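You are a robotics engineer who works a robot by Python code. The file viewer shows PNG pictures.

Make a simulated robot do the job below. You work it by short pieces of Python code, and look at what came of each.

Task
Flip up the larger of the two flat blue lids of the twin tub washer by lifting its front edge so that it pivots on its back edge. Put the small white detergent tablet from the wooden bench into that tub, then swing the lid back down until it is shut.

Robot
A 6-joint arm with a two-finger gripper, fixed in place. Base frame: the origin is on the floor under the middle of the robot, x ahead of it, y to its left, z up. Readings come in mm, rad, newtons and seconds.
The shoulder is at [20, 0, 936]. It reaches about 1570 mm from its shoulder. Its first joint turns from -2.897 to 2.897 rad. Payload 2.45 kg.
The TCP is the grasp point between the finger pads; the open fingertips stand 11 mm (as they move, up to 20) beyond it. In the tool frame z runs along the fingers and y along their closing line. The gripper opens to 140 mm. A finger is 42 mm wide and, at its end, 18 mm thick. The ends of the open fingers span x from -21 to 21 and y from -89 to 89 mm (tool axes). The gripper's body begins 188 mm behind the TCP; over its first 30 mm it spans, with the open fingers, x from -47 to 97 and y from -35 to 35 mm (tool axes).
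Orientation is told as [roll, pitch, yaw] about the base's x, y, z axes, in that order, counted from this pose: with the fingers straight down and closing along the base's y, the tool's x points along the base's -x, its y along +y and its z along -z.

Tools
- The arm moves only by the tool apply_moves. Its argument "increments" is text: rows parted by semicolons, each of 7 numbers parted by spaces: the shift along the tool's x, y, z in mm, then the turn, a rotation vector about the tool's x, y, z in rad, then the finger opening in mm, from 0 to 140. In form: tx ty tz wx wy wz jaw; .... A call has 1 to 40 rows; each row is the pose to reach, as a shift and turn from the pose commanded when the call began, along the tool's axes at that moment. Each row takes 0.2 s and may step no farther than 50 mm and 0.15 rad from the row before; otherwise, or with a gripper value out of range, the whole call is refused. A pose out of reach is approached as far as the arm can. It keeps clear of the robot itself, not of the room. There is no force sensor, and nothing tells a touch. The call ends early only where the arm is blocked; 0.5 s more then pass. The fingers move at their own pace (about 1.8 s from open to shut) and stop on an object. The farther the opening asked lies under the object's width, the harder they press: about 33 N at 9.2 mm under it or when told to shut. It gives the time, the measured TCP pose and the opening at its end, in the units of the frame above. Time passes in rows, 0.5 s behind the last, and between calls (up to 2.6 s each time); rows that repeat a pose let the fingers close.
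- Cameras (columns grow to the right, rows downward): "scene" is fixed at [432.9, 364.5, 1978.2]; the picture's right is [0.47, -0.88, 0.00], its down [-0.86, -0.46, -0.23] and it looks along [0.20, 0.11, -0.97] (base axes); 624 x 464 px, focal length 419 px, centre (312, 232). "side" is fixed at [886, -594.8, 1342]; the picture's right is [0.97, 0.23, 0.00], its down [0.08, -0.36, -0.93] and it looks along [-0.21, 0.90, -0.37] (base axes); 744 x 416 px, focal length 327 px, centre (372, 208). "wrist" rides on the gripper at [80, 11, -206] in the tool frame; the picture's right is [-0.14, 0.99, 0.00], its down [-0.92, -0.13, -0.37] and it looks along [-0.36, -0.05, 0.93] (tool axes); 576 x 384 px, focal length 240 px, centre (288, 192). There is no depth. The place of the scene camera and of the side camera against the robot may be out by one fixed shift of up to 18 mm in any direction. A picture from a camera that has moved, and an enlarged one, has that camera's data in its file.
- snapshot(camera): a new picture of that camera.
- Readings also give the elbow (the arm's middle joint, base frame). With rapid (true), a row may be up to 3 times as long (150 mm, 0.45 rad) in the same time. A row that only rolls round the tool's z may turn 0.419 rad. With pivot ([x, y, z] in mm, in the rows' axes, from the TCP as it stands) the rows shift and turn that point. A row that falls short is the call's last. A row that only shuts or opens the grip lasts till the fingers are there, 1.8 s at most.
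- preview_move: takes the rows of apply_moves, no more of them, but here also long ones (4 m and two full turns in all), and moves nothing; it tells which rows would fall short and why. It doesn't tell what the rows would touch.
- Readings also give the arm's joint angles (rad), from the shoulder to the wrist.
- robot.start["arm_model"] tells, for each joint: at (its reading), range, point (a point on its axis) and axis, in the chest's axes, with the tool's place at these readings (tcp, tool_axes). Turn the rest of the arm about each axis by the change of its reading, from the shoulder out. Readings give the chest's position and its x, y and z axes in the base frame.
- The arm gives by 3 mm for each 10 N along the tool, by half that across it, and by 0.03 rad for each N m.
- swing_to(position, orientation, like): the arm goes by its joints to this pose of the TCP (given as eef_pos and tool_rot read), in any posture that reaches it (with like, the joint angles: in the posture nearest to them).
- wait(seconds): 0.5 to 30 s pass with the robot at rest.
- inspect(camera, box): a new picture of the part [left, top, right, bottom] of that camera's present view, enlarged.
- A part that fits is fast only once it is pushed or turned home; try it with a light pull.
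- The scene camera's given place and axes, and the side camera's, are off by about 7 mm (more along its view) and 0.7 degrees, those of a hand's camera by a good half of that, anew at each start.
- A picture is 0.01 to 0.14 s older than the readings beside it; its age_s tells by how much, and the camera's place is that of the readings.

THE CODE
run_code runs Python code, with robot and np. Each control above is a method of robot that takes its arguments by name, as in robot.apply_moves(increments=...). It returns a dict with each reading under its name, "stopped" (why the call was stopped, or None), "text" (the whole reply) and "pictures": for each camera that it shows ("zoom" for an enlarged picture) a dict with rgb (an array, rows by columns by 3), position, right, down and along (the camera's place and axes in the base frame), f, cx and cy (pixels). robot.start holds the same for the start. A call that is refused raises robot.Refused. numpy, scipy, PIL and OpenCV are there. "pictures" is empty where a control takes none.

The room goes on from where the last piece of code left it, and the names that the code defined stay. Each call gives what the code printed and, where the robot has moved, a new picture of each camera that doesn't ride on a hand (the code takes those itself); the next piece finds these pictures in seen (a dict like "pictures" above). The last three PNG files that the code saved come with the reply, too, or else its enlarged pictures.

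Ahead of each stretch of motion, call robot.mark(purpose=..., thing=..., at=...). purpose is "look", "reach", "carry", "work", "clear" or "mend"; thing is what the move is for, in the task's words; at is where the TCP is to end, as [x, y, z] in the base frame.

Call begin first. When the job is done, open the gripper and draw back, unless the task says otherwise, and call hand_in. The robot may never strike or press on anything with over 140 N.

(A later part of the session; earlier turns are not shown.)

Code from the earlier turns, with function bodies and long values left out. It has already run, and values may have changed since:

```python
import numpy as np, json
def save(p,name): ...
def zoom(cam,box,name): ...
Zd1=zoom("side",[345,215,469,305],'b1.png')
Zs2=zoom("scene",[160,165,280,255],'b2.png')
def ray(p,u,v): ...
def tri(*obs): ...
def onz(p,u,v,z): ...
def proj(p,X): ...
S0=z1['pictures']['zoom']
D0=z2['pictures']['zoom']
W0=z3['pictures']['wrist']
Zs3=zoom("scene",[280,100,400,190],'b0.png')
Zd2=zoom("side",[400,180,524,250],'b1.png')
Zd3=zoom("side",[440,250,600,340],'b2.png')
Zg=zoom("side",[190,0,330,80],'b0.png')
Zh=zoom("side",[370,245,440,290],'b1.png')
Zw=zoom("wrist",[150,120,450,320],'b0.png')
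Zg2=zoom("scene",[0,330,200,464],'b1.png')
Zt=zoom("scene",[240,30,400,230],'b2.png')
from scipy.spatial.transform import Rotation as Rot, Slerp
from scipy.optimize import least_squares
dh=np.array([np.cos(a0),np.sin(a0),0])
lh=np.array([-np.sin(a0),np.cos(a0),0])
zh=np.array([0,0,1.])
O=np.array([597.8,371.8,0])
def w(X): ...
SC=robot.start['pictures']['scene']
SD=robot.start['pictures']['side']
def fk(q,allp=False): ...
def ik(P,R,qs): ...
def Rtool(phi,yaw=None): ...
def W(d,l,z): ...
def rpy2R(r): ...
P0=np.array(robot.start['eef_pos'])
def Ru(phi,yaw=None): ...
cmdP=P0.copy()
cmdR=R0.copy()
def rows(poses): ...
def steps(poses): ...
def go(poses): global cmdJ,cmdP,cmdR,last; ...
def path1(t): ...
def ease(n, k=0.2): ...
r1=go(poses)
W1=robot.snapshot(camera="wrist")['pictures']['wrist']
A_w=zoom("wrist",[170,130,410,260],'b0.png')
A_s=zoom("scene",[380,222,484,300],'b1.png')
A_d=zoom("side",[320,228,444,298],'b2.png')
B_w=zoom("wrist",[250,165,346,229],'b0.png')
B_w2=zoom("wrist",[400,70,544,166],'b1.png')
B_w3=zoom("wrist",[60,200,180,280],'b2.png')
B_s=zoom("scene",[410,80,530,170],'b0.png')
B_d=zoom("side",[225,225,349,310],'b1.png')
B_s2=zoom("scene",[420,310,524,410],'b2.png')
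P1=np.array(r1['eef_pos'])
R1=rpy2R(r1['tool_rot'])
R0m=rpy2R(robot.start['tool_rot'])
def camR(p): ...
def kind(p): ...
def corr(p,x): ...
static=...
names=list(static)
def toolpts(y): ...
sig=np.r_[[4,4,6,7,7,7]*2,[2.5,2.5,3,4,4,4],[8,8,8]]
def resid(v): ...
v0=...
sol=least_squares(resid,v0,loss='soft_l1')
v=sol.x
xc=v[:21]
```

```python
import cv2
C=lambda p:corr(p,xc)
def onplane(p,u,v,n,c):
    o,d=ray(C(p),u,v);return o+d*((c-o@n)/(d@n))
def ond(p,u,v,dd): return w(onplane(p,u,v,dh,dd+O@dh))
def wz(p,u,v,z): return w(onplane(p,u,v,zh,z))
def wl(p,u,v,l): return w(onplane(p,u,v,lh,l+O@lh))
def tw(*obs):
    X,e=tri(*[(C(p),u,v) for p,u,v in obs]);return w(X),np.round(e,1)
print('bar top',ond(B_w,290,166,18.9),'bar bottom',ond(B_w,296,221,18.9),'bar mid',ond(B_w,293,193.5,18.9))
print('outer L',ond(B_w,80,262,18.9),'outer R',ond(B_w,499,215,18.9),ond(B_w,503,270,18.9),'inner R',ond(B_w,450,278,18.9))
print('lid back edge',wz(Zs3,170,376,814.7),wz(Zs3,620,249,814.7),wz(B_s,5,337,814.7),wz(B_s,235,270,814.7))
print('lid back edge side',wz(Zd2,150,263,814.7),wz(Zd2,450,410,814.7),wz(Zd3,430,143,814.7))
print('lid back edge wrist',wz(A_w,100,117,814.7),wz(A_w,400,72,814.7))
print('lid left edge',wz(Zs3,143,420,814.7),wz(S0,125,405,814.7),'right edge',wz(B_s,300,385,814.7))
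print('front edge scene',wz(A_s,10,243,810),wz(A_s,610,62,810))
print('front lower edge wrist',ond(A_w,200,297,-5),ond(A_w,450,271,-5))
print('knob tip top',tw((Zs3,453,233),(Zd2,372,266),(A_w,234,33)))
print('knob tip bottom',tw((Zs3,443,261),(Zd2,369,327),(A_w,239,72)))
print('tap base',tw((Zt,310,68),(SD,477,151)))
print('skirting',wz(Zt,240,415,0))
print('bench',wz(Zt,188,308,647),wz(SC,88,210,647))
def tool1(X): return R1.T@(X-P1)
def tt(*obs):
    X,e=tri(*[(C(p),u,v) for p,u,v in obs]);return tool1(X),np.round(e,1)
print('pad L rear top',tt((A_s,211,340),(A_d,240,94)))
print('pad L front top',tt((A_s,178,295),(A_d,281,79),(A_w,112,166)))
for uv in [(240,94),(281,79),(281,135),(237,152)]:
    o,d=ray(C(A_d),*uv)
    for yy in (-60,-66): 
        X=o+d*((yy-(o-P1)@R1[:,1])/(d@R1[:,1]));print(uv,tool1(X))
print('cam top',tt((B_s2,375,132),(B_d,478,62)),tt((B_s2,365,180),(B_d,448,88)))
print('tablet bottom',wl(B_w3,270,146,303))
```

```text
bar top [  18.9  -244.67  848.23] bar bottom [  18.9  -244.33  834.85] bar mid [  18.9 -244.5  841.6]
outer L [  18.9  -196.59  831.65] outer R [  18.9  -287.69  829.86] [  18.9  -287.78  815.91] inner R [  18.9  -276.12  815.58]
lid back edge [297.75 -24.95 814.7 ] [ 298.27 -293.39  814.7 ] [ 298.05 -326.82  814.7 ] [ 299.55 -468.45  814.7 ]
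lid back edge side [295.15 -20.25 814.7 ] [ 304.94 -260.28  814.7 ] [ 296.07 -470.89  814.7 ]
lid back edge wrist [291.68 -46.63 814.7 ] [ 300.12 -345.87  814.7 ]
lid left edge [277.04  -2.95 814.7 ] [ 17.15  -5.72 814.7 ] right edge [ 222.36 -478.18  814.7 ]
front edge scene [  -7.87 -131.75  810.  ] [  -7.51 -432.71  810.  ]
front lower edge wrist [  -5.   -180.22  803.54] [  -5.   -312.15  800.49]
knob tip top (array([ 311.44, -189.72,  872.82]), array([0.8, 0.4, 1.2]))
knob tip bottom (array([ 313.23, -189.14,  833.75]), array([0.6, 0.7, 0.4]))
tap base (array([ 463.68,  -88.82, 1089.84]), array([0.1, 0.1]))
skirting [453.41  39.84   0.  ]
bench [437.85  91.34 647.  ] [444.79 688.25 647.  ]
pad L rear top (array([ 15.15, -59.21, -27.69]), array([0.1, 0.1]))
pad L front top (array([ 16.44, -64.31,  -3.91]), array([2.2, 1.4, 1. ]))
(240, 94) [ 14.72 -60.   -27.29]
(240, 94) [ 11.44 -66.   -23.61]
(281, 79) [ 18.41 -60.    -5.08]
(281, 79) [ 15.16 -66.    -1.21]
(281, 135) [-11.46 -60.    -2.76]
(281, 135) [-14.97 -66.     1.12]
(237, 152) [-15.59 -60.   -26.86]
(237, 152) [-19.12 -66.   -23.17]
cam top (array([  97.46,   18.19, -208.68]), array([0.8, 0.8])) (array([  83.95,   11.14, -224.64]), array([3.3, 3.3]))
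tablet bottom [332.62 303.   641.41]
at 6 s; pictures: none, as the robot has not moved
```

```python
GAM=-8
Pg=W(28,-242.6,841.3);Rg=Ru(GAM)
Ps=cmdP.copy()
poses=[]
for t in ease(8,0.3):
    Cc=W(5,-242.6,868)
    P=(1-t)**2*Ps+2*t*(1-t)*Cc+t*t*Pg
    poses.append((P,Ru(5+(GAM-5)*t),130-12*t))
print(steps(poses).max(0),[w(p[0]) for p in poses])
print(robot.preview_move(increments=rows(poses))['text'])
robot.mark(purpose="reach",thing="handle of the larger blue lid",at=[float(v) for v in Pg])
r2=go(poses)
G_w=zoom("wrist",[180,110,400,240],'b0.png')
G_s=zoom("scene",[370,205,474,283],'b1.png')
G_d=zoom("side",[340,228,464,298],'b2.png')
```

```text
[19.88  0.04] [array([ -50.64, -239.38,  888.38]), array([ -38.15, -240.08,  883.43]), array([ -20.05, -241.01,  875.27]), array([  -4.25, -241.73,  866.83]), array([   9.24, -242.24,  858.08]), array([  20.44, -242.53,  849.05]), array([  26.26, -242.6 ,  843.26]), array([  28. , -242.6,  841.3])]
every row is in reach
time: 8.4
eef_pos: [790.6, 220.9, 842.1]
tool_rot: [-3.109, 1.431, 0.816]
finger_gap: 119.0
joint angles: [0.007, 0.873, 0.0, 2.395, 2.334, 1.798, -0.087]
elbow: [586.5, -2.2, 1349.6]
joints allow a turn about the tool's z of: [2.967, -2.793]
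chest position: [0.7, 0.1, 936.3]
chest axes: [[1.0, -0.0002, -0.0001], [0.0002, 1.0, 0.0], [0.0001, 0.0, 1.0]]
stopped None w [  30.48 -242.93  842.1 ] err(tool) [0.45 0.33 2.56] roterr deg [0.07 0.01 0.27]
b0.png 628.9 282.8 236.5 (384, 576, 3)
b1.png 2490.7 -342.4 160.6 (464, 624, 3)
b2.png 1945.3 193.7 -118.9 (416, 744, 3)
at 8 s; pictures: scene, side, b0.png, b1.png, b2.png
```

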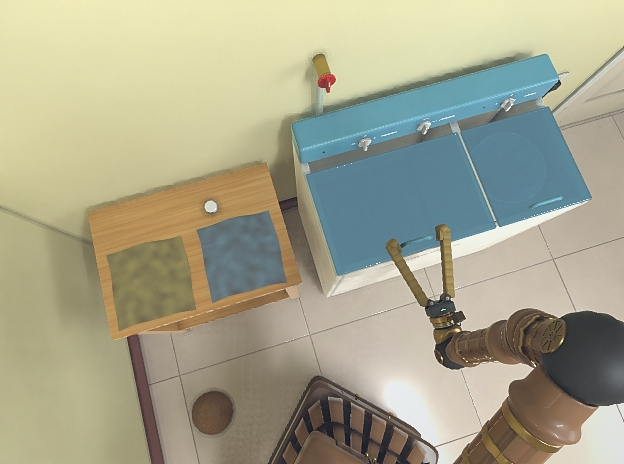

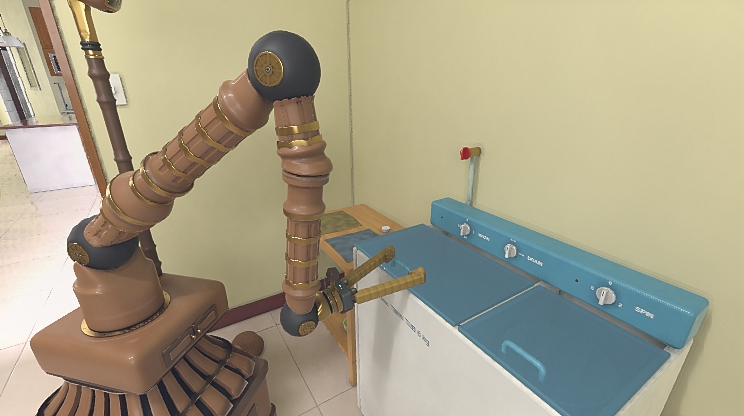

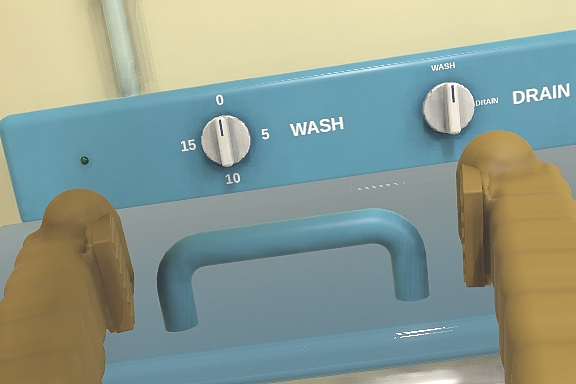

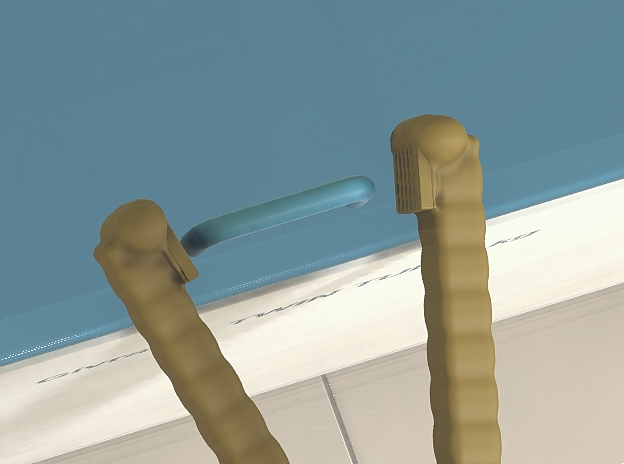

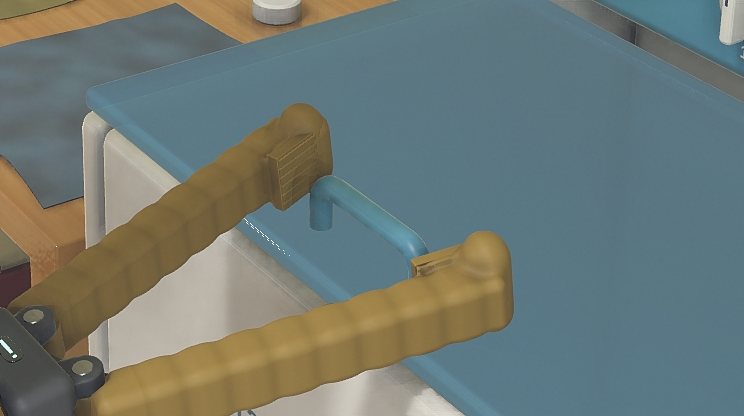

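```python
print(tw((G_s,140,227),(G_d,304,128),(G_w,77,225)),tw((G_s,441,140),(G_d,486,258),(G_w,500,168)))
P2=np.array(r2['eef_pos']);R2=rpy2R(r2['tool_rot'])
for X,e in [tw((G_s,140,227),(G_d,304,128)),tw((G_s,441,140),(G_d,486,258))]:
    print(R2.T@(W(*X)-P2),e)
for nm,X,uv in [('L',W(18.9,-201.7,814.7),(181,324)),('R',W(18.9,-282.05,814.7),(412,293))]:
    print(nm,proj(C(G_w),X),uv,R2.T@(X-P2),R2.T@(X+15*zh-P2))
print(R2.T@(G_w['position']-P2))
print(G_w['position'],W1['position'])
```

```text
(array([  29.36, -170.22,  852.97]), array([0.4, 1. , 1.2])) (array([  28.43, -315.46,  853.09]), array([0.5, 0.2, 0.6]))
[  9.96 -72.11   0.6 ] [0.2 0.2]
[11.8  72.93 -0.78] [0.1 0.1]
L (np.float64(183.5562387258247), np.float64(327.66039804257906)) (181, 324) [-25.72 -41.12 -15.23] [-10.86 -41.19 -13.14]
R (np.float64(417.5517975306715), np.float64(297.76772430739425)) (412, 293) [-25.33  39.23 -15.32] [-10.48  39.16 -13.24]
[  78.82   11.94 -206.04]
[646.9  60.5 891.4] [595.   15.5 988.4]
at 8 s; pictures: none, as the robot has not moved
```

```python
robot.mark(purpose="reach",thing="handle of the larger blue lid",at=[float(v) for v in Pg])
r3=go([(cmdP,cmdR,76)])
G_w=zoom("wrist",[180,110,400,240],'b0.png')
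G_s=zoom("scene",[370,205,474,283],'b1.png')
G_d=zoom("side",[340,228,464,298],'b2.png')
```

```text
time: 9.6
eef_pos: [789.1, 220.8, 841.7]
tool_rot: [-3.105, 1.433, 0.821]
finger_gap: 95.4
joint angles: [0.005, 0.873, 0.0, 2.396, 2.335, 1.799, -0.089]
elbow: [587.4, -2.3, 1348.7]
joints allow a turn about the tool's z of: [2.967, -2.793]
chest position: [0.7, 0.2, 936.3]
chest axes: [[1.0, -0.0002, -0.0001], [0.0002, 1.0, -0.0001], [0.0001, 0.0001, 1.0]]
stopped None w [  29.34 -241.94  841.7 ] err(tool) [ 0.21 -0.66  1.38] roterr deg [ 0.12 -0.11  0.31]
b0.png 628.9 282.8 236.5 (384, 576, 3)
b1.png 2490.7 -342.4 160.6 (464, 624, 3)
b2.png 1945.3 193.7 -118.9 (416, 744, 3)
at 10 s; pictures: scene, side, b0.png, b1.png, b2.png
```

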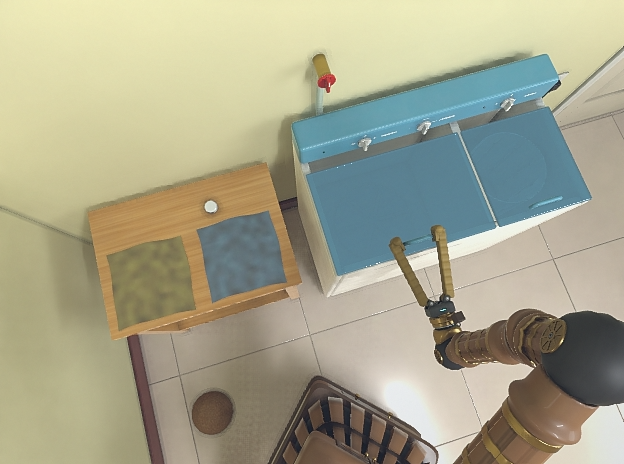

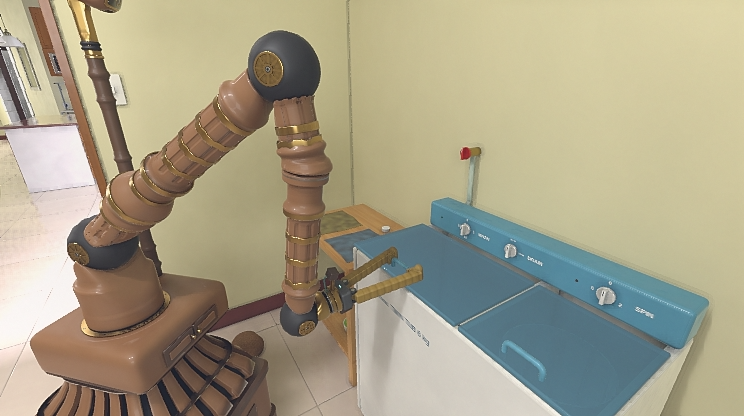

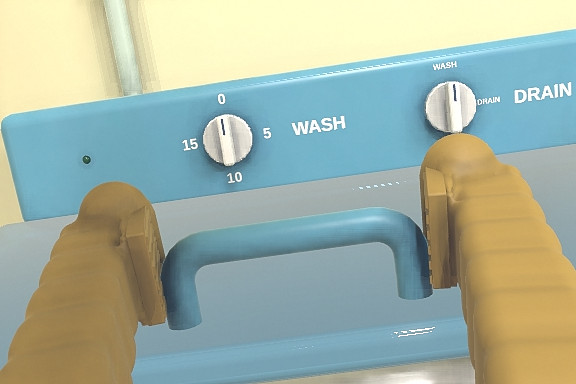

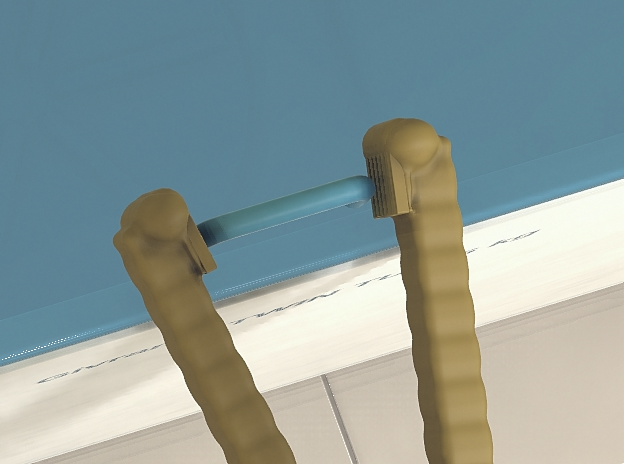

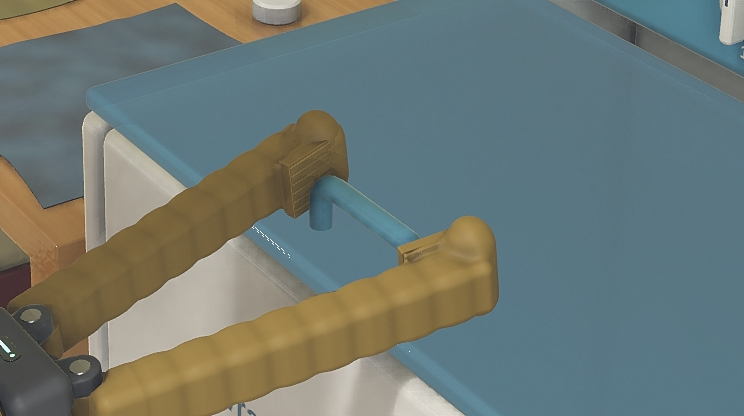

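```python
def arc(Pa,Ra,hinge,ths,j):
    Hh=W(hinge[0],0,hinge[1]);out=[]
    for th in ths:
        Q=Rot.from_rotvec(lh*np.radians(th)).as_matrix()
        out.append((Hh+Q@(Pa-Hh),Q@Ra,j))
    return out
hinge=(296.5,808.5)
poses=arc(Pg+0.7*dh,Rg,hinge,40*ease(14,0.2),76)
print(steps(poses).max(0),w(poses[-1][0]))
print(robot.preview_move(increments=rows(poses))['text'])
robot.mark(purpose="work",thing="larger blue lid, flip it up",at=[float(v) for v in arc(Pg,Rg,hinge,[94],76)[0][0]])
r4=go(poses)
K_w=zoom("wrist",[180,110,400,240],'b0.png')
K_s=zoom("scene",[280,110,490,290],'b1.png')
K_d=zoom("side",[380,130,580,310],'b2.png')
```

```text
[16.79  0.06] [ 112.44 -242.6  1005.76]
every row is in reach
time: 13.0
eef_pos: [846.7, 276.8, 1008.6]
tool_rot: [-0.016, 1.01, -2.381]
finger_gap: 94.3
joint angles: [-0.136, 0.321, 0.0, 2.166, 1.967, 0.585, 0.737]
elbow: [283.7, 37.4, 1582.0]
joints allow a turn about the tool's z of: [2.269, -3.665]
chest position: [0.6, 0.1, 936.3]
chest axes: [[1.0, -0.0002, 0.0], [0.0002, 1.0, 0.0], [0.0, 0.0, 1.0]]
stopped None w [ 109.67 -242.79 1008.6 ] err(tool) [ 0.94  0.19 -3.85] roterr deg [-0.12 -0.13  0.65]
b0.png 628.9 282.8 236.5 (384, 576, 3)
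b1.png 1079.3 123.8 314.5 (464, 624, 3)
b2.png 756.5 122.4 180.3 (416, 744, 3)
at 13 s; pictures: scene, side, b0.png, b1.png, b2.png
```

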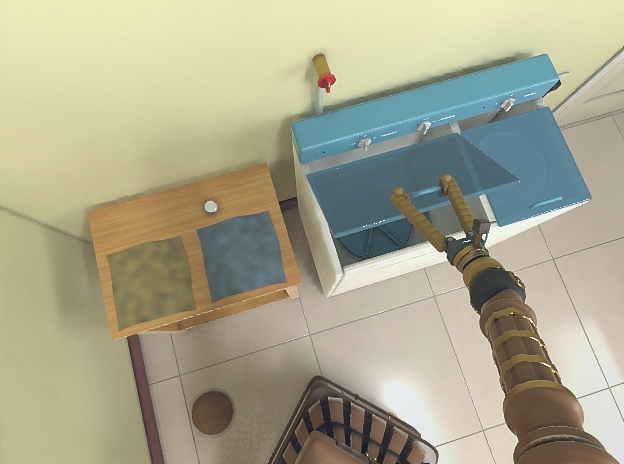

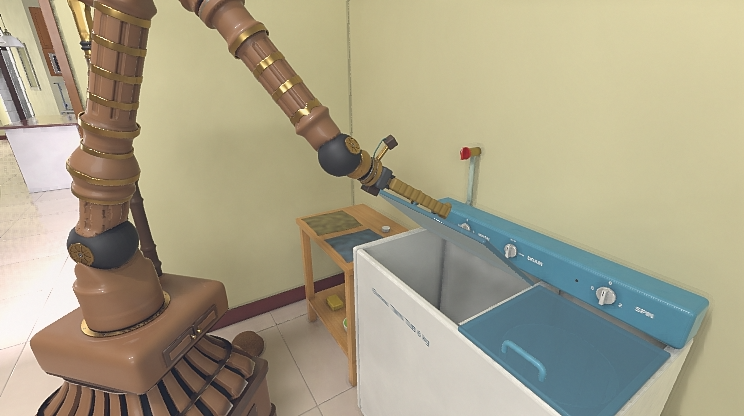

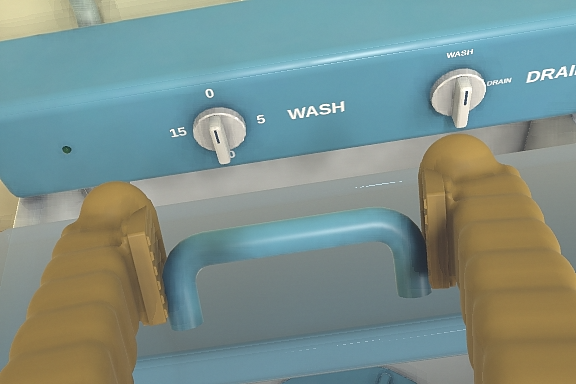

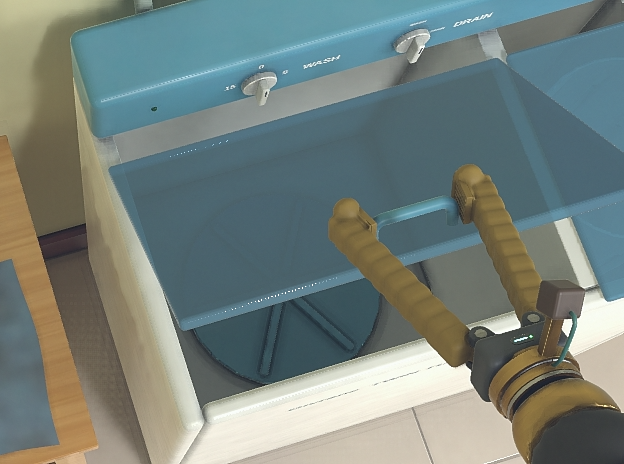

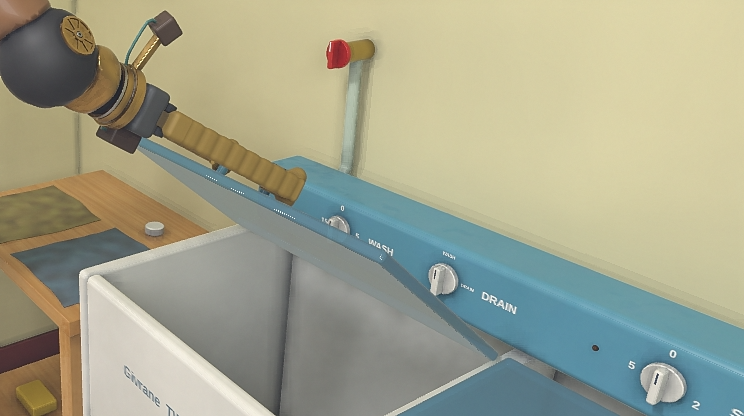

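```python
hinge=(298.5,814.7)
Pc=W(29.3,-242.4,841.7)   # TCP with the lid shut, as gripped
def lidpose(th,slip=0,j=76,dx=0,dz=0):
    # slip: extra turn of the hand about the contact line; dx,dz offsets in tool axes
    Rr=Ru(GAM+slip);ct=np.array([-11,0,-13.])
    P=Pc+Rg@ct-Rr@ct+Rr@np.array([dx,0,dz])
    return arc(P,Rr,hinge,[th],j)[0]
e=ease(20,0.25)
poses=[lidpose(40+56*t,-2*t) for t in e]
print(steps(poses).max(0),w(poses[-1][0]),w(poses[-1][0]+poses[-1][1]@np.array([104,0,-224])))
print(robot.preview_move(increments=rows(poses))['text'])
r5=go(poses)
K_w=robot.snapshot(camera="wrist")['pictures']['wrist'];save(K_w,'b0.png')
K_s=zoom("scene",[280,20,520,280],'b1.png')
K_d=zoom("side",[420,30,700,310],'b2.png')
```

```text
[17.67  0.06] [ 353.92 -242.4  1080.01] [ 442.05 -242.4  1310.72]
every row is in reach
time: 17.3
eef_pos: [1019.7, 449.9, 1079.6]
tool_rot: [-0.002, 0.072, -2.361]
finger_gap: 76.4
joint angles: [-0.415, 0.773, 0.0, 0.892, 0.028, 1.412, 2.773]
elbow: [497.5, 213.4, 1405.5]
joints allow a turn about the tool's z of: [0.175, -5.76]
chest position: [0.7, 0.2, 936.3]
chest axes: [[1.0, -0.0002, -0.0001], [0.0002, 1.0, -0.0001], [0.0001, 0.0001, 1.0]]
stopped None w [ 354.4  -241.87 1079.6 ] err(tool) [ 0.45 -0.53  0.44] roterr deg [0.11 0.13 0.08]
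b1.png 747.2 155.0 378.3 (464, 624, 3)
b2.png 486.3 191.3 264.5 (416, 744, 3)
at 17 s; pictures: scene, side, b0.png, b1.png, b2.png
```

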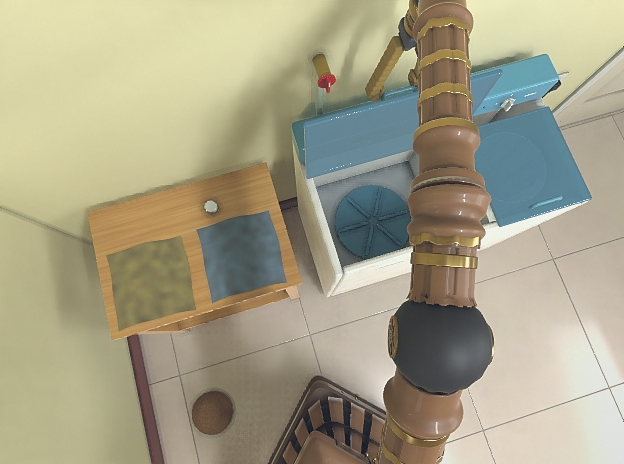

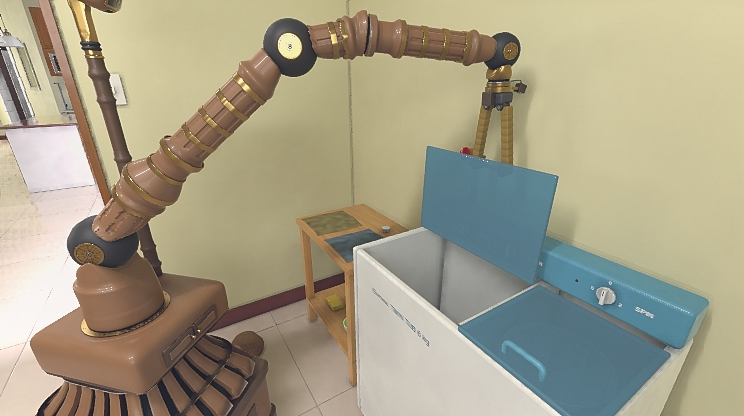

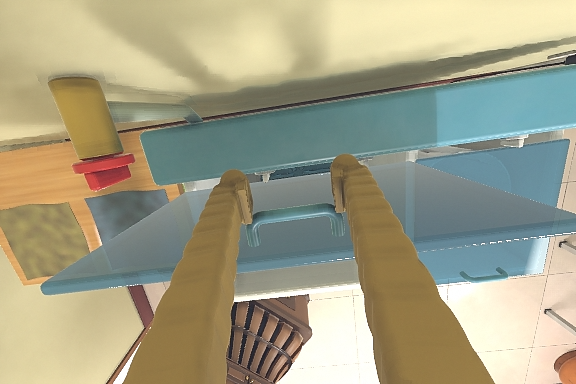

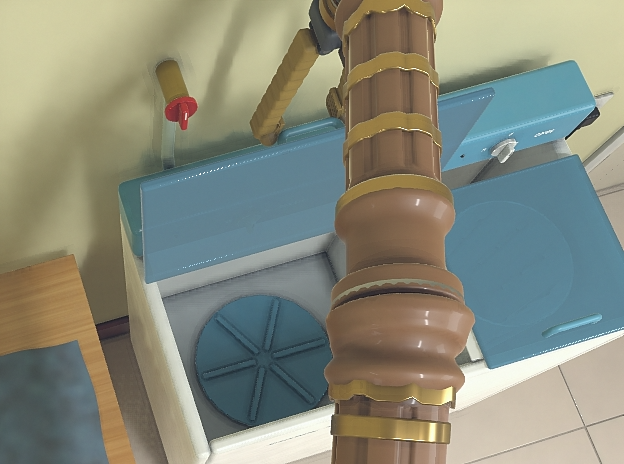

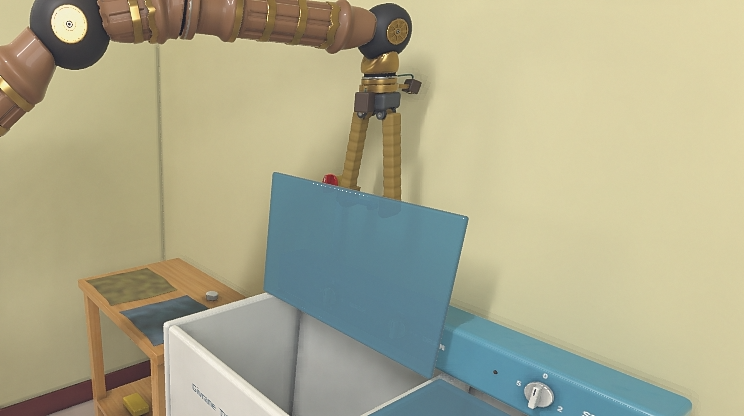

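```python
L_w=zoom("wrist",[190,140,400,280],'b0.png')
L_s=zoom("scene",[295,70,415,160],'b1.png')
L_d=zoom("side",[415,130,575,220],'b2.png')
```

```text
b0.png 658.8 268.8 142.6 (384, 576, 3)
b1.png 2158.6 90.3 835.2 (464, 624, 3)
b2.png 1513.0 -196.5 360.5 (416, 744, 3)
at 17 s; pictures: b0.png, b1.png, b2.png
```

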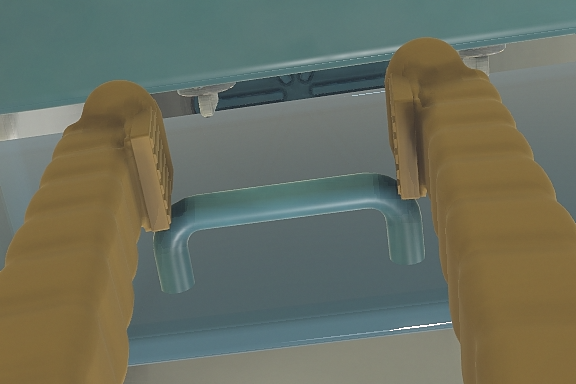

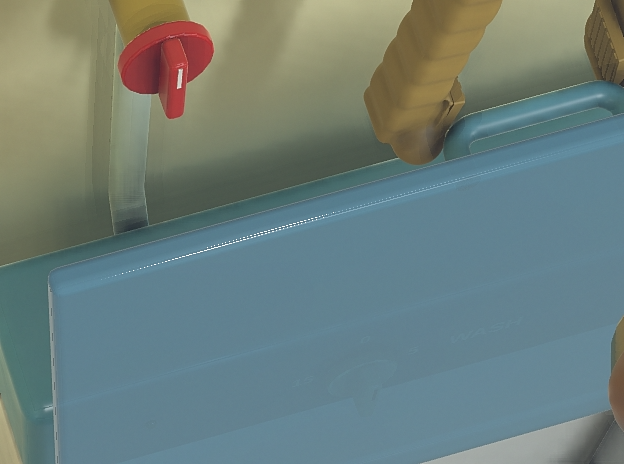

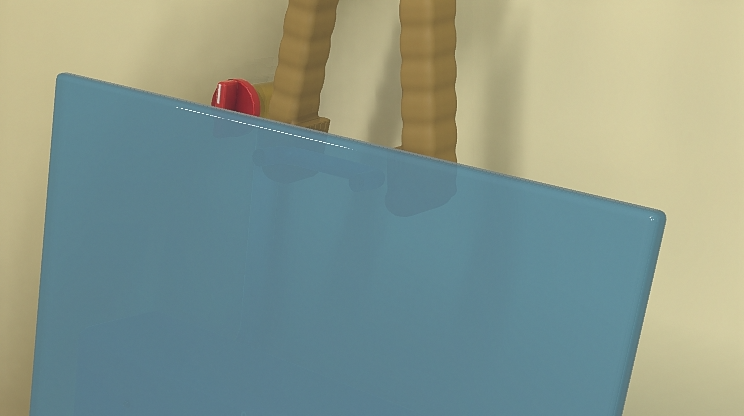

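```python
def lidpt(d,l,z,th):
    Hh=W(hinge[0],0,hinge[1]);Q=Rot.from_rotvec(lh*np.radians(th)).as_matrix();return Hh+Q@(W(d,l,z)-Hh)
for th in (90,91,92,93,94,95,96):
    print(th,np.round(proj(C(L_w),lidpt(18.9,-201.7,814.7,th))),np.round(proj(C(L_w),lidpt(18.9,-282.05,814.7,th))),
      'corner scene',np.round(proj(C(L_s),lidpt(-6,-5,809,th))),'side',np.round(proj(C(L_d),lidpt(-6,-5,809,th))),np.round(proj(C(L_d),lidpt(-6,-477,809,th))))
print('feet seen (176,284),(407,256)')
print('corner',tw((L_s,54,273),(L_d,62,75)))
print('knob tip',tw((L_w,207,112),(Zs3,453,233)))
# tub
print('pulsator centre at l=-242',wl(K_s,263,359,-242))
for z in (250,300,350,400,450):
    print(z,'centre',wz(K_s,263,359,z),'back-left floor corner',wz(K_s,165,297,z),'back-right',wz(K_s,329,252,z))
print('rim', wz(K_s,208,440,802),wz(K_s,330,403,802),wz(K_s,160,285,802))
```

```text
90 [183. 317.] [419. 289.] corner scene [ 57. 291.] side [53. 66.] [655. 205.]
91 [181. 304.] [417. 276.] corner scene [ 54. 280.] side [58. 65.] [660. 203.]
92 [178. 292.] [416. 263.] corner scene [ 50. 269.] side [63. 64.] [666. 202.]
93 [176. 279.] [415. 250.] corner scene [ 47. 258.] side [68. 64.] [672. 200.]
94 [173. 265.] [414. 236.] corner scene [ 43. 247.] side [74. 63.] [678. 199.]
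95 [171. 252.] [412. 222.] corner scene [ 40. 237.] side [79. 63.] [683. 199.]
96 [168. 238.] [411. 208.] corner scene [ 36. 227.] side [84. 63.] [689. 198.]
feet seen (176,284),(407,256)
corner (array([ 303.63,   -6.22, 1111.57]), array([1.5, 1.5]))
knob tip (array([ 312.14, -188.95,  871.48]), array([0.3, 0.3]))
pulsator centre at l=-242 [ 198.7  -242.    388.67]
250 centre [ 227.23 -273.36  250.  ] back-left floor corner [441.   -96.34 250.  ] back-right [ 437.53 -514.77  250.  ]
300 centre [ 216.94 -262.05  300.  ] back-left floor corner [424.44 -90.22 300.  ] back-right [ 421.08 -496.39  300.  ]
350 centre [ 206.65 -250.74  350.  ] back-left floor corner [407.89 -84.1  350.  ] back-right [ 404.63 -478.01  350.  ]
400 centre [ 196.37 -239.44  400.  ] back-left floor corner [391.34 -77.98 400.  ] back-right [ 388.18 -459.62  400.  ]
450 centre [ 186.08 -228.13  450.  ] back-left floor corner [374.79 -71.86 450.  ] back-right [ 371.73 -441.24  450.  ]
rim [ 14.58 -24.68 802.  ] [  15.39 -226.99  802.  ] [280.38 -26.95 802.  ]
at 17 s; pictures: none, as the robot has not moved
```

```python
M_s=zoom("scene",[280,110,384,188],'b0.png')
M_d=zoom("side",[405,195,560,295],'b1.png')
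M_w=zoom("wrist",[235,190,355,270],'b2.png')
```

```text
b0.png 2490.7 193.0 725.7 (464, 624, 3)
b1.png 1361.7 -87.7 54.1 (416, 744, 3)
b2.png 1153.0 254.4 9.6 (384, 576, 3)
at 17 s; pictures: b0.png, b1.png, b2.png
```

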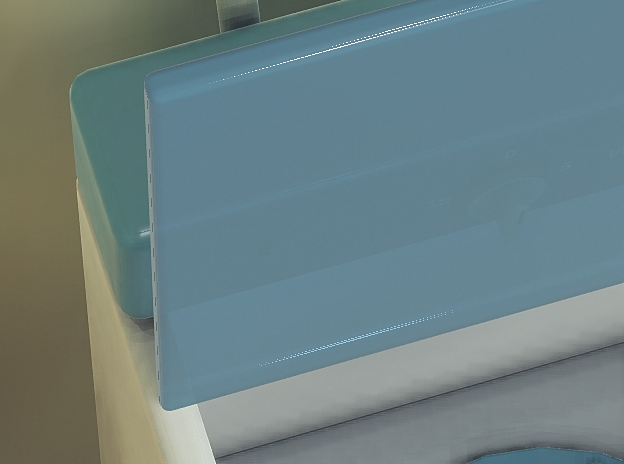

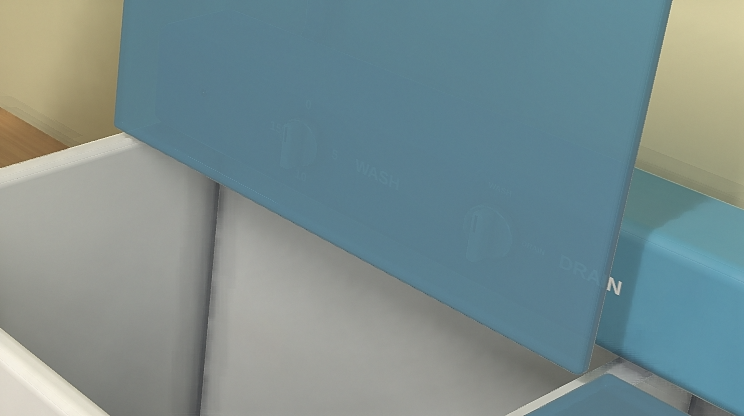

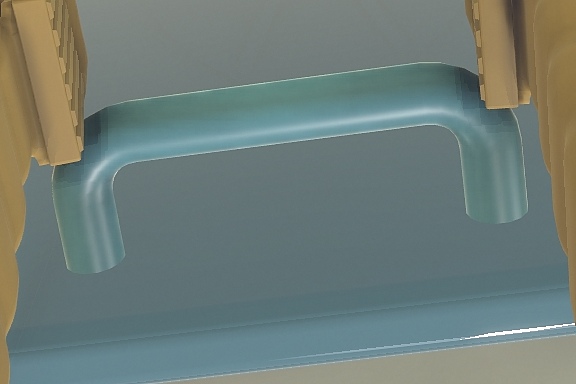

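```python
print('lower left',tw((M_s,165,408),(M_d,117,127)))
print('lower left scene on l=-5',wl(M_s,165,408,-5),'side',wl(M_d,117,127,-5),'lower right side',wl(M_d,585,373,-478))
print('upper left scene',wl(M_s,149,78,-5),wl(M_s,153,98,-5),'side',wl(L_d,58,75,-5),'upper right side',wl(L_d,653,215,-478),wl(L_d,665,213,-478))
print('feet wrist',wl(M_w,96,259,-201.7),wl(M_w,497,209,-282.05))
oL,dL=ray(C(M_w),96,259);oR,dR=ray(C(M_w),497,209)
s=np.linalg.lstsq(np.column_stack([dL,-dR]),80.3*lh,rcond=None)[0];print(w(oL+s[0]*dL),w(oR+s[1]*dR))
# same for earlier wrist views
for nm,p,a,b in [('pre',B_w,(118,324),(477,277)),('grip',G_w,(185,323),(415,292))]:
    oL,dL=ray(C(p),*a);oR,dR=ray(C(p),*b)
    s=np.linalg.lstsq(np.column_stack([dL,-dR]),80.3*lh,rcond=None)[0];print(nm,w(oL+s[0]*dL),w(oR+s[1]*dR))
print('bar scene+wrist',tw((L_s,540,107),(M_w,285,110)), wl(L_s,535,108,-242))
P5=np.array(r5['eef_pos']);R5=rpy2R(r5['tool_rot'])
X=P5+R5@np.array([-13.8,-51,5.5]);print('sphere pred scene',proj(C(L_s),X),'seen ~ (416,138)')
print('closed corners: FL',tw((S0,129,419),(Zd1,128,132)),'BL',tw((Zs3,138,386),(Zd2,138,259)),'FR',tw((S0,412,334),(Zd3,66,338)),'BR',tw((B_s,245,271),(Zd3,437,150)))
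```

```text
lower left (array([289.19,  -6.88, 805.51]), array([0.5, 0.5]))
lower left scene on l=-5 [283.19  -5.   820.85] side [291.5   -5.   804.42] lower right side [ 292.44 -478.    808.06]
upper left scene [ 300.45   -5.   1120.24] [ 295.46   -5.   1113.99] side [ 298.92   -5.   1111.24] upper right side [ 291.48 -478.   1114.11] [ 302.62 -478.   1113.45]
feet wrist [ 309.7  -201.7  1092.18] [ 300.58 -282.05 1074.95]
[ 306.38 -200.19 1086.17] [ 306.66 -280.48 1086.01]
pre [  19.6  -201.83  814.15] [  19.76 -282.13  814.41]
grip [  21.01 -200.66  815.8 ] [  21.13 -280.96  816.13]
bar scene+wrist (array([ 333.59, -242.63, 1087.64]), array([0.6, 0.6])) [ 335.05 -242.   1084.79]
sphere pred scene (np.float64(419.4574276662778), np.float64(139.32394372184638)) seen ~ (416,138)
closed corners: FL (array([ -5.07,  -5.47, 809.71]), array([0.4, 0.4])) BL (array([297.84,  -6.08, 811.7 ]), array([0.5, 0.5])) FR (array([  -5.24, -474.89,  812.32]), array([0.4, 0.4])) BR (array([ 298.15, -475.05,  811.59]), array([0.4, 0.4]))
at 17 s; pictures: none, as the robot has not moved
```

```python
hinge=(296.2,809.0)
Ps=cmdP.copy();Rs=cmdR.copy()
Pup=W(335,-236,1165)
poses=[]
for i,t in enumerate(ease(6,0.3)):
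    Cc=W(352,-242,1135)
    P=(1-t)**2*Ps+2*t*(1-t)*Cc+t*t*Pup
    poses.append((P,Rs,100))
poses=[(Ps,Rs,100)]+poses
print(robot.preview_move(increments=rows(poses))['text'])
robot.mark(purpose="clear",thing="larger blue lid, now upright",at=[float(v) for v in Pup])
r6=go(poses)
N_w=robot.snapshot(camera="wrist")['pictures']['wrist'];save(N_w,'b0.png')
N_w2=zoom("wrist",[235,150,355,230],'b1.png')
N_d=zoom("side",[415,130,575,220],'b2.png')
```

```text
every row is in reach
time: 20.1
eef_pos: [1002.2, 439.9, 1166.0]
tool_rot: [0.0, 0.072, -2.363]
finger_gap: 100.5
joint angles: [-0.414, 0.737, 0.0, 0.806, 0.026, 1.531, 2.775]
elbow: [485.3, 200.9, 1422.2]
joints allow a turn about the tool's z of: [0.175, -5.76]
chest position: [0.7, 0.2, 936.3]
chest axes: [[1.0, -0.0002, -0.0001], [0.0002, 1.0, -0.0001], [0.0001, 0.0001, 1.0]]
stopped None w [ 334.94 -236.63 1166.  ] err(tool) [ 0.01  0.63 -1.  ] roterr deg [-0.01  0.13  0.19]
b1.png 1153.0 254.4 201.6 (384, 576, 3)
b2.png 1513.0 -196.5 360.5 (416, 744, 3)
at 20 s; pictures: scene, side, b0.png, b1.png, b2.png
```

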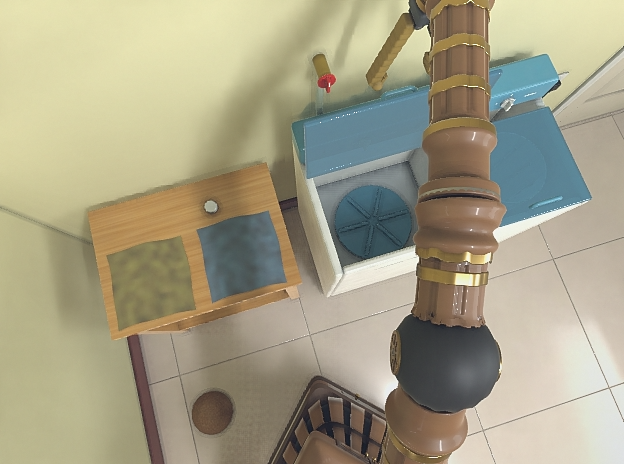

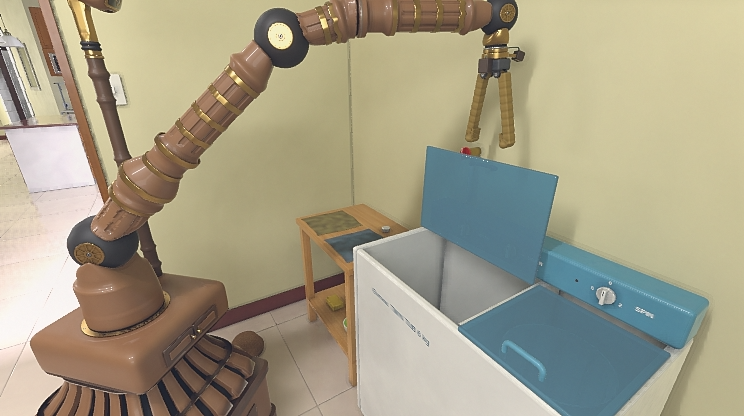

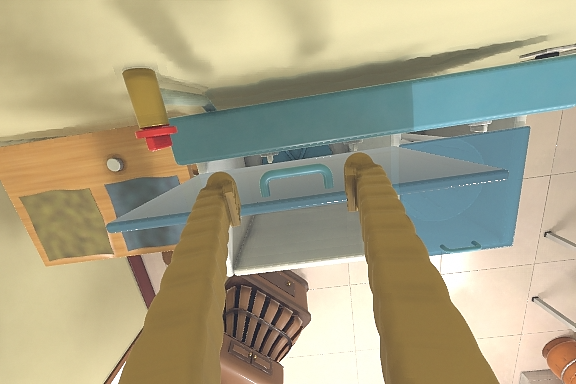

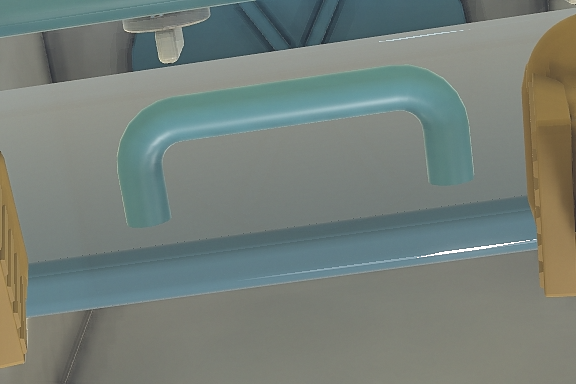

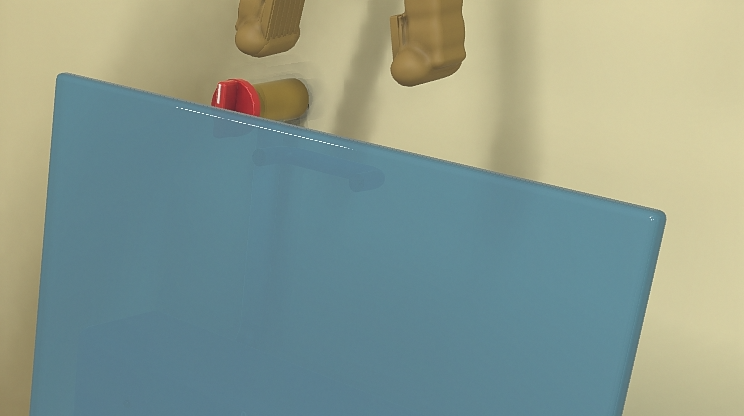

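```python
def bez(pts,n,k=0.2):
    pts=np.array(pts);u=np.linspace(0,1,400);m=len(pts)-1
    from math import comb
    B=sum(comb(m,i)*(u**i*(1-u)**(m-i))[:,None]*pts[i] for i in range(m+1))
    s=np.r_[0,np.cumsum(np.linalg.norm(np.diff(B,axis=0),axis=1))];s/=s[-1]
    e=ease(n,k)
    return [(np.array([np.interp(t,s,B[:,j]) for j in range(3)]),t) for t in e]
print('tablet',tw((Zs2,264,213),(Zd1,274.5,58),(B_w3,258,112)))
YT=np.radians(100);RT=Ru(90,YT)
Ptab=W(337,303,750)
sl=Slerp([0,1],Rot.from_matrix([cmdR,RT]))
pp=bez([cmdP,W(290,180,1215),W(325,303,1100),Ptab],22)
poses=[(P,sl(min(1,t/0.85)).as_matrix(),100-28*t) for P,t in pp]
q=np.array(r6['joint angles'])
for P,R,j in poses:
    q,c=ik(P,R,q);print(w(P),w(P+R@np.array([104,25,-224]))[0].round(),q)
print(steps(poses).max(0));print(robot.preview_move(increments=rows(poses))['text'])
```

```text
tablet (array([337.36, 303.02, 663.89]), array([0.2, 0.4, 0.4]))
[ 334.43 -230.72 1165.63] 423.0 [-0.42  0.73  0.    0.81  0.02  1.53  2.77]
[ 332.76 -214.88 1167.42] 422.0 [-0.43  0.72  0.    0.84  0.02  1.52  2.76]
[ 330.07 -188.43 1170.11] 421.0 [-0.46  0.7   0.    0.88  0.02  1.51  2.75]
[ 326.55 -151.31 1173.16] 419.0 [-0.49  0.67  0.    0.92  0.02  1.49  2.73]
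[ 322.55 -104.51 1175.58] 416.0 [-0.53  0.64  0.    0.97  0.02  1.48  2.71]
[ 319.09  -57.61 1176.03] 414.0 [-0.58  0.62  0.    1.01  0.02  1.46  2.69]
[ 316.26  -10.72 1173.99] 412.0 [-0.62  0.6   0.    1.05  0.01  1.45  2.67]
[ 314.17   35.96 1168.72] 410.0 [-0.67  0.59  0.    1.08  0.01  1.43  2.65]
[ 312.95   81.98 1159.22] 409.0 [-0.72  0.58  0.    1.11  0.01  1.42  2.64]
[ 312.74  126.54 1144.29] 408.0 [-0.76  0.58  0.    1.14  0.01  1.39  2.62]
[ 313.64  168.24 1122.69] 408.0 [-0.8   0.59  0.    1.16  0.01  1.36  2.6 ]
[ 315.63  205.17 1093.76] 409.0 [-0.84  0.6   0.    1.19  0.01  1.33  2.57]
[ 318.44  235.61 1058.12] 410.0 [-0.87  0.62  0.    1.22  0.01  1.28  2.54]
[ 321.68  258.99 1017.5 ] 411.0 [-0.9   0.64  0.    1.25  0.    1.23  2.5 ]
[324.99 275.96 973.8 ] 412.0 [-0.91  0.67  0.    1.28  0.    1.18  2.45]
[328.12 287.72 928.39] 412.0 [-0.92  0.71  0.    1.3   0.    1.13  2.4 ]
[330.96 295.47 882.1 ] 411.0 [-0.93  0.74  0.    1.33  0.    1.08  2.34]
[333.45 300.14 835.37] 413.0 [-0.94  0.77  0.    1.35 -0.    1.02  2.33]
[335.16 302.16 798.06] 415.0 [-0.94  0.8   0.    1.36 -0.    0.97  2.33]
[336.23 302.84 771.36] 416.0 [-0.94  0.83  0.    1.37 -0.    0.94  2.34]
[336.81 302.99 755.34] 417.0 [-0.94  0.84  0.    1.38 -0.    0.93  2.34]
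[337. 303. 750.] 417.0 [-0.94  0.84  0.    1.38 -0.    0.92  2.34]
[47.03  0.06]
every row is in reach
at 20 s; pictures: scene, side
```

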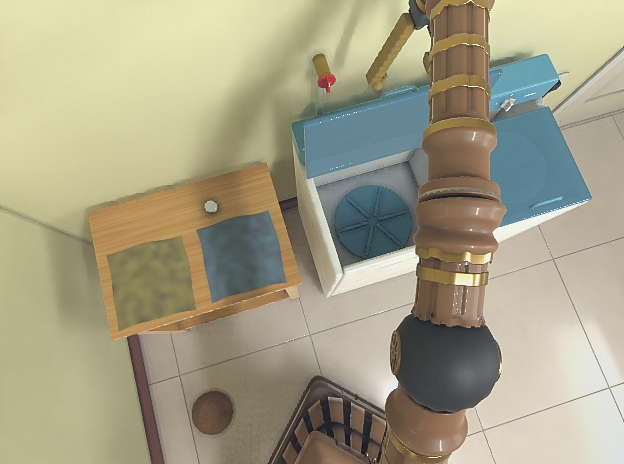

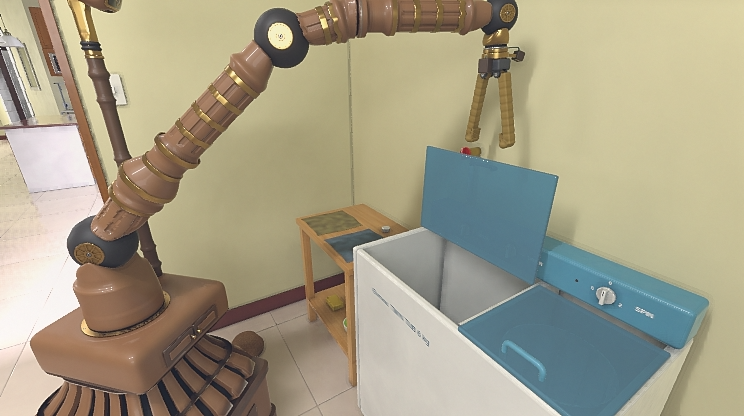

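```python
robot.mark(purpose="reach",thing="white detergent tablet",at=[float(v) for v in W(337.4,303,669)])
r7=go(poses)
T_w0=robot.snapshot(camera="wrist")['pictures']['wrist']
u,v_=proj(C(T_w0),W(337.4,303,660));print(u,v_)
T_w=zoom("wrist",[int(u)-75,int(v_)-45,int(u)+75,int(v_)+55],'b0.png')
T_d=zoom("side",[335,165,445,245],'b1.png')
save(T_w0,'b2.png')
```

```text
time: 25.9
eef_pos: [624.0, 826.2, 750.1]
tool_rot: [0.005, -0.003, -1.397]
finger_gap: 72.1
joint angles: [-0.941, 0.845, 0.0, 1.377, -0.007, 0.918, 2.34]
elbow: [345.8, 449.0, 1363.9]
joints allow a turn about the tool's z of: [0.524, -5.236]
chest position: [0.7, 0.3, 936.3]
chest axes: [[1.0, -0.0002, -0.0001], [0.0002, 1.0, -0.0002], [0.0001, 0.0002, 1.0]]
stopped None w [338.78 303.97 750.1 ] err(tool) [ 1.81  0.91 -0.1 ] roterr deg [-0.29 -0.17  0.04]
289.97490920602564 164.8141295005866
b0.png 922.4 284.2 280.3 (384, 576, 3)
b1.png 1702.2 278.4 223.6 (416, 744, 3)
at 26 s; pictures: scene, side, b0.png, b1.png, b2.png
```

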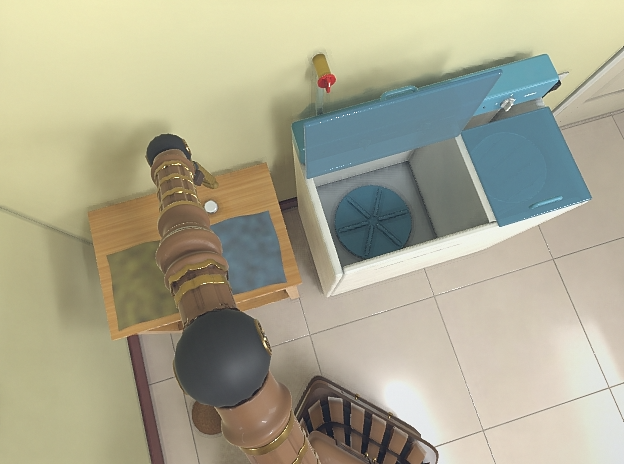

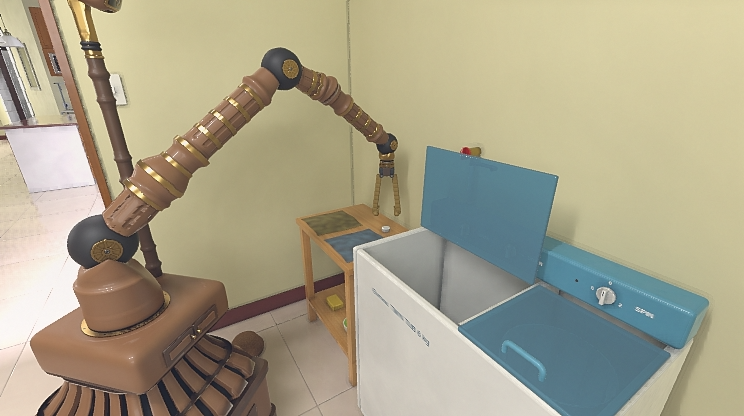

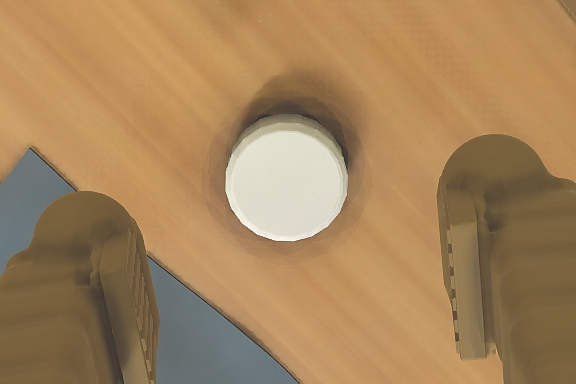

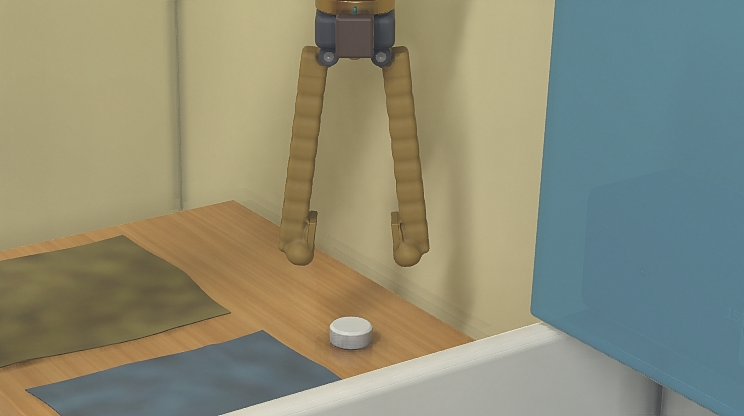

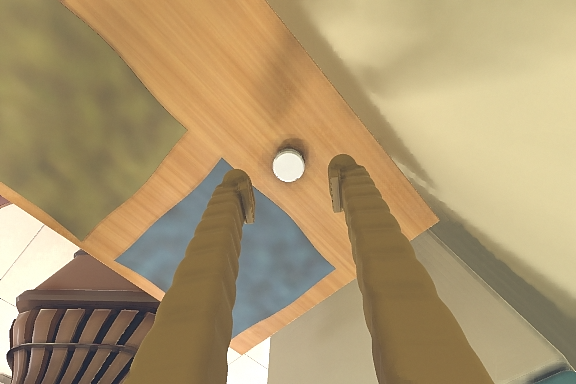

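```python
print('tablet top',tw((T_w,286,185),(T_d,351,325)),tw((T_w,286,185),(Zs2,264,213),(T_d,351,325)))
print('dia',np.linalg.norm(wz(T_w,225,185,662)-wz(T_w,347,183,662)))
print('cloth corner',tw((T_w,31,147),(T_d,262,331)))
# tablet bottom, near side as seen from the side camera
cT=W(337.4,303,0);o=C(T_d)['position'];n=(cT-o)*[1,1,0];n/=np.linalg.norm(n)
print('bottom front',w(onplane(T_d,351,349,n,cT@n-19.5)),'top front',w(onplane(T_d,351,333,n,cT@n-19)))
print('bench corner',tw((T_w0,439.5,221),(Zt,188,308)), 'far corner',tw((T_d,233,201),(SC,88,210)))
P7=np.array(r7['eef_pos']);R7=rpy2R(r7['tool_rot'])
for sy in (-1,1):
    X=P7+R7@np.array([-13.8,sy*48.5,5.9]);print(proj(C(T_d),X))
U_s=zoom("scene",[305,135,475,275],'b0.png')
U_d=zoom("side",[372,208,404,240],'b1.png')
```

```text
tablet top (array([335.81, 302.56, 665.28]), array([1.1, 1.1])) (array([336.23, 302.64, 665.51]), array([1.4, 0.7, 0.9]))
dia 39.819796654317926
cloth corner (array([278.6 , 367.35, 648.24]), array([0.7, 0.7]))
bottom front [326.57 286.78 649.26] top front [326.72 287.28 665.32]
bench corner (array([436.62,  91.55, 648.19]), array([0.7, 0.7])) far corner (array([442.02, 690.38, 645.06]), array([3.7, 3.7]))
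(np.float64(299.133883048787), np.float64(250.6491340765672))
(np.float64(405.991027994589), np.float64(251.62156327440815))
b0.png 1387.7 53.5 321.5 (464, 624, 3)
b1.png 4255.4 164.0 0.0 (416, 744, 3)
at 26 s; pictures: b0.png, b1.png
```

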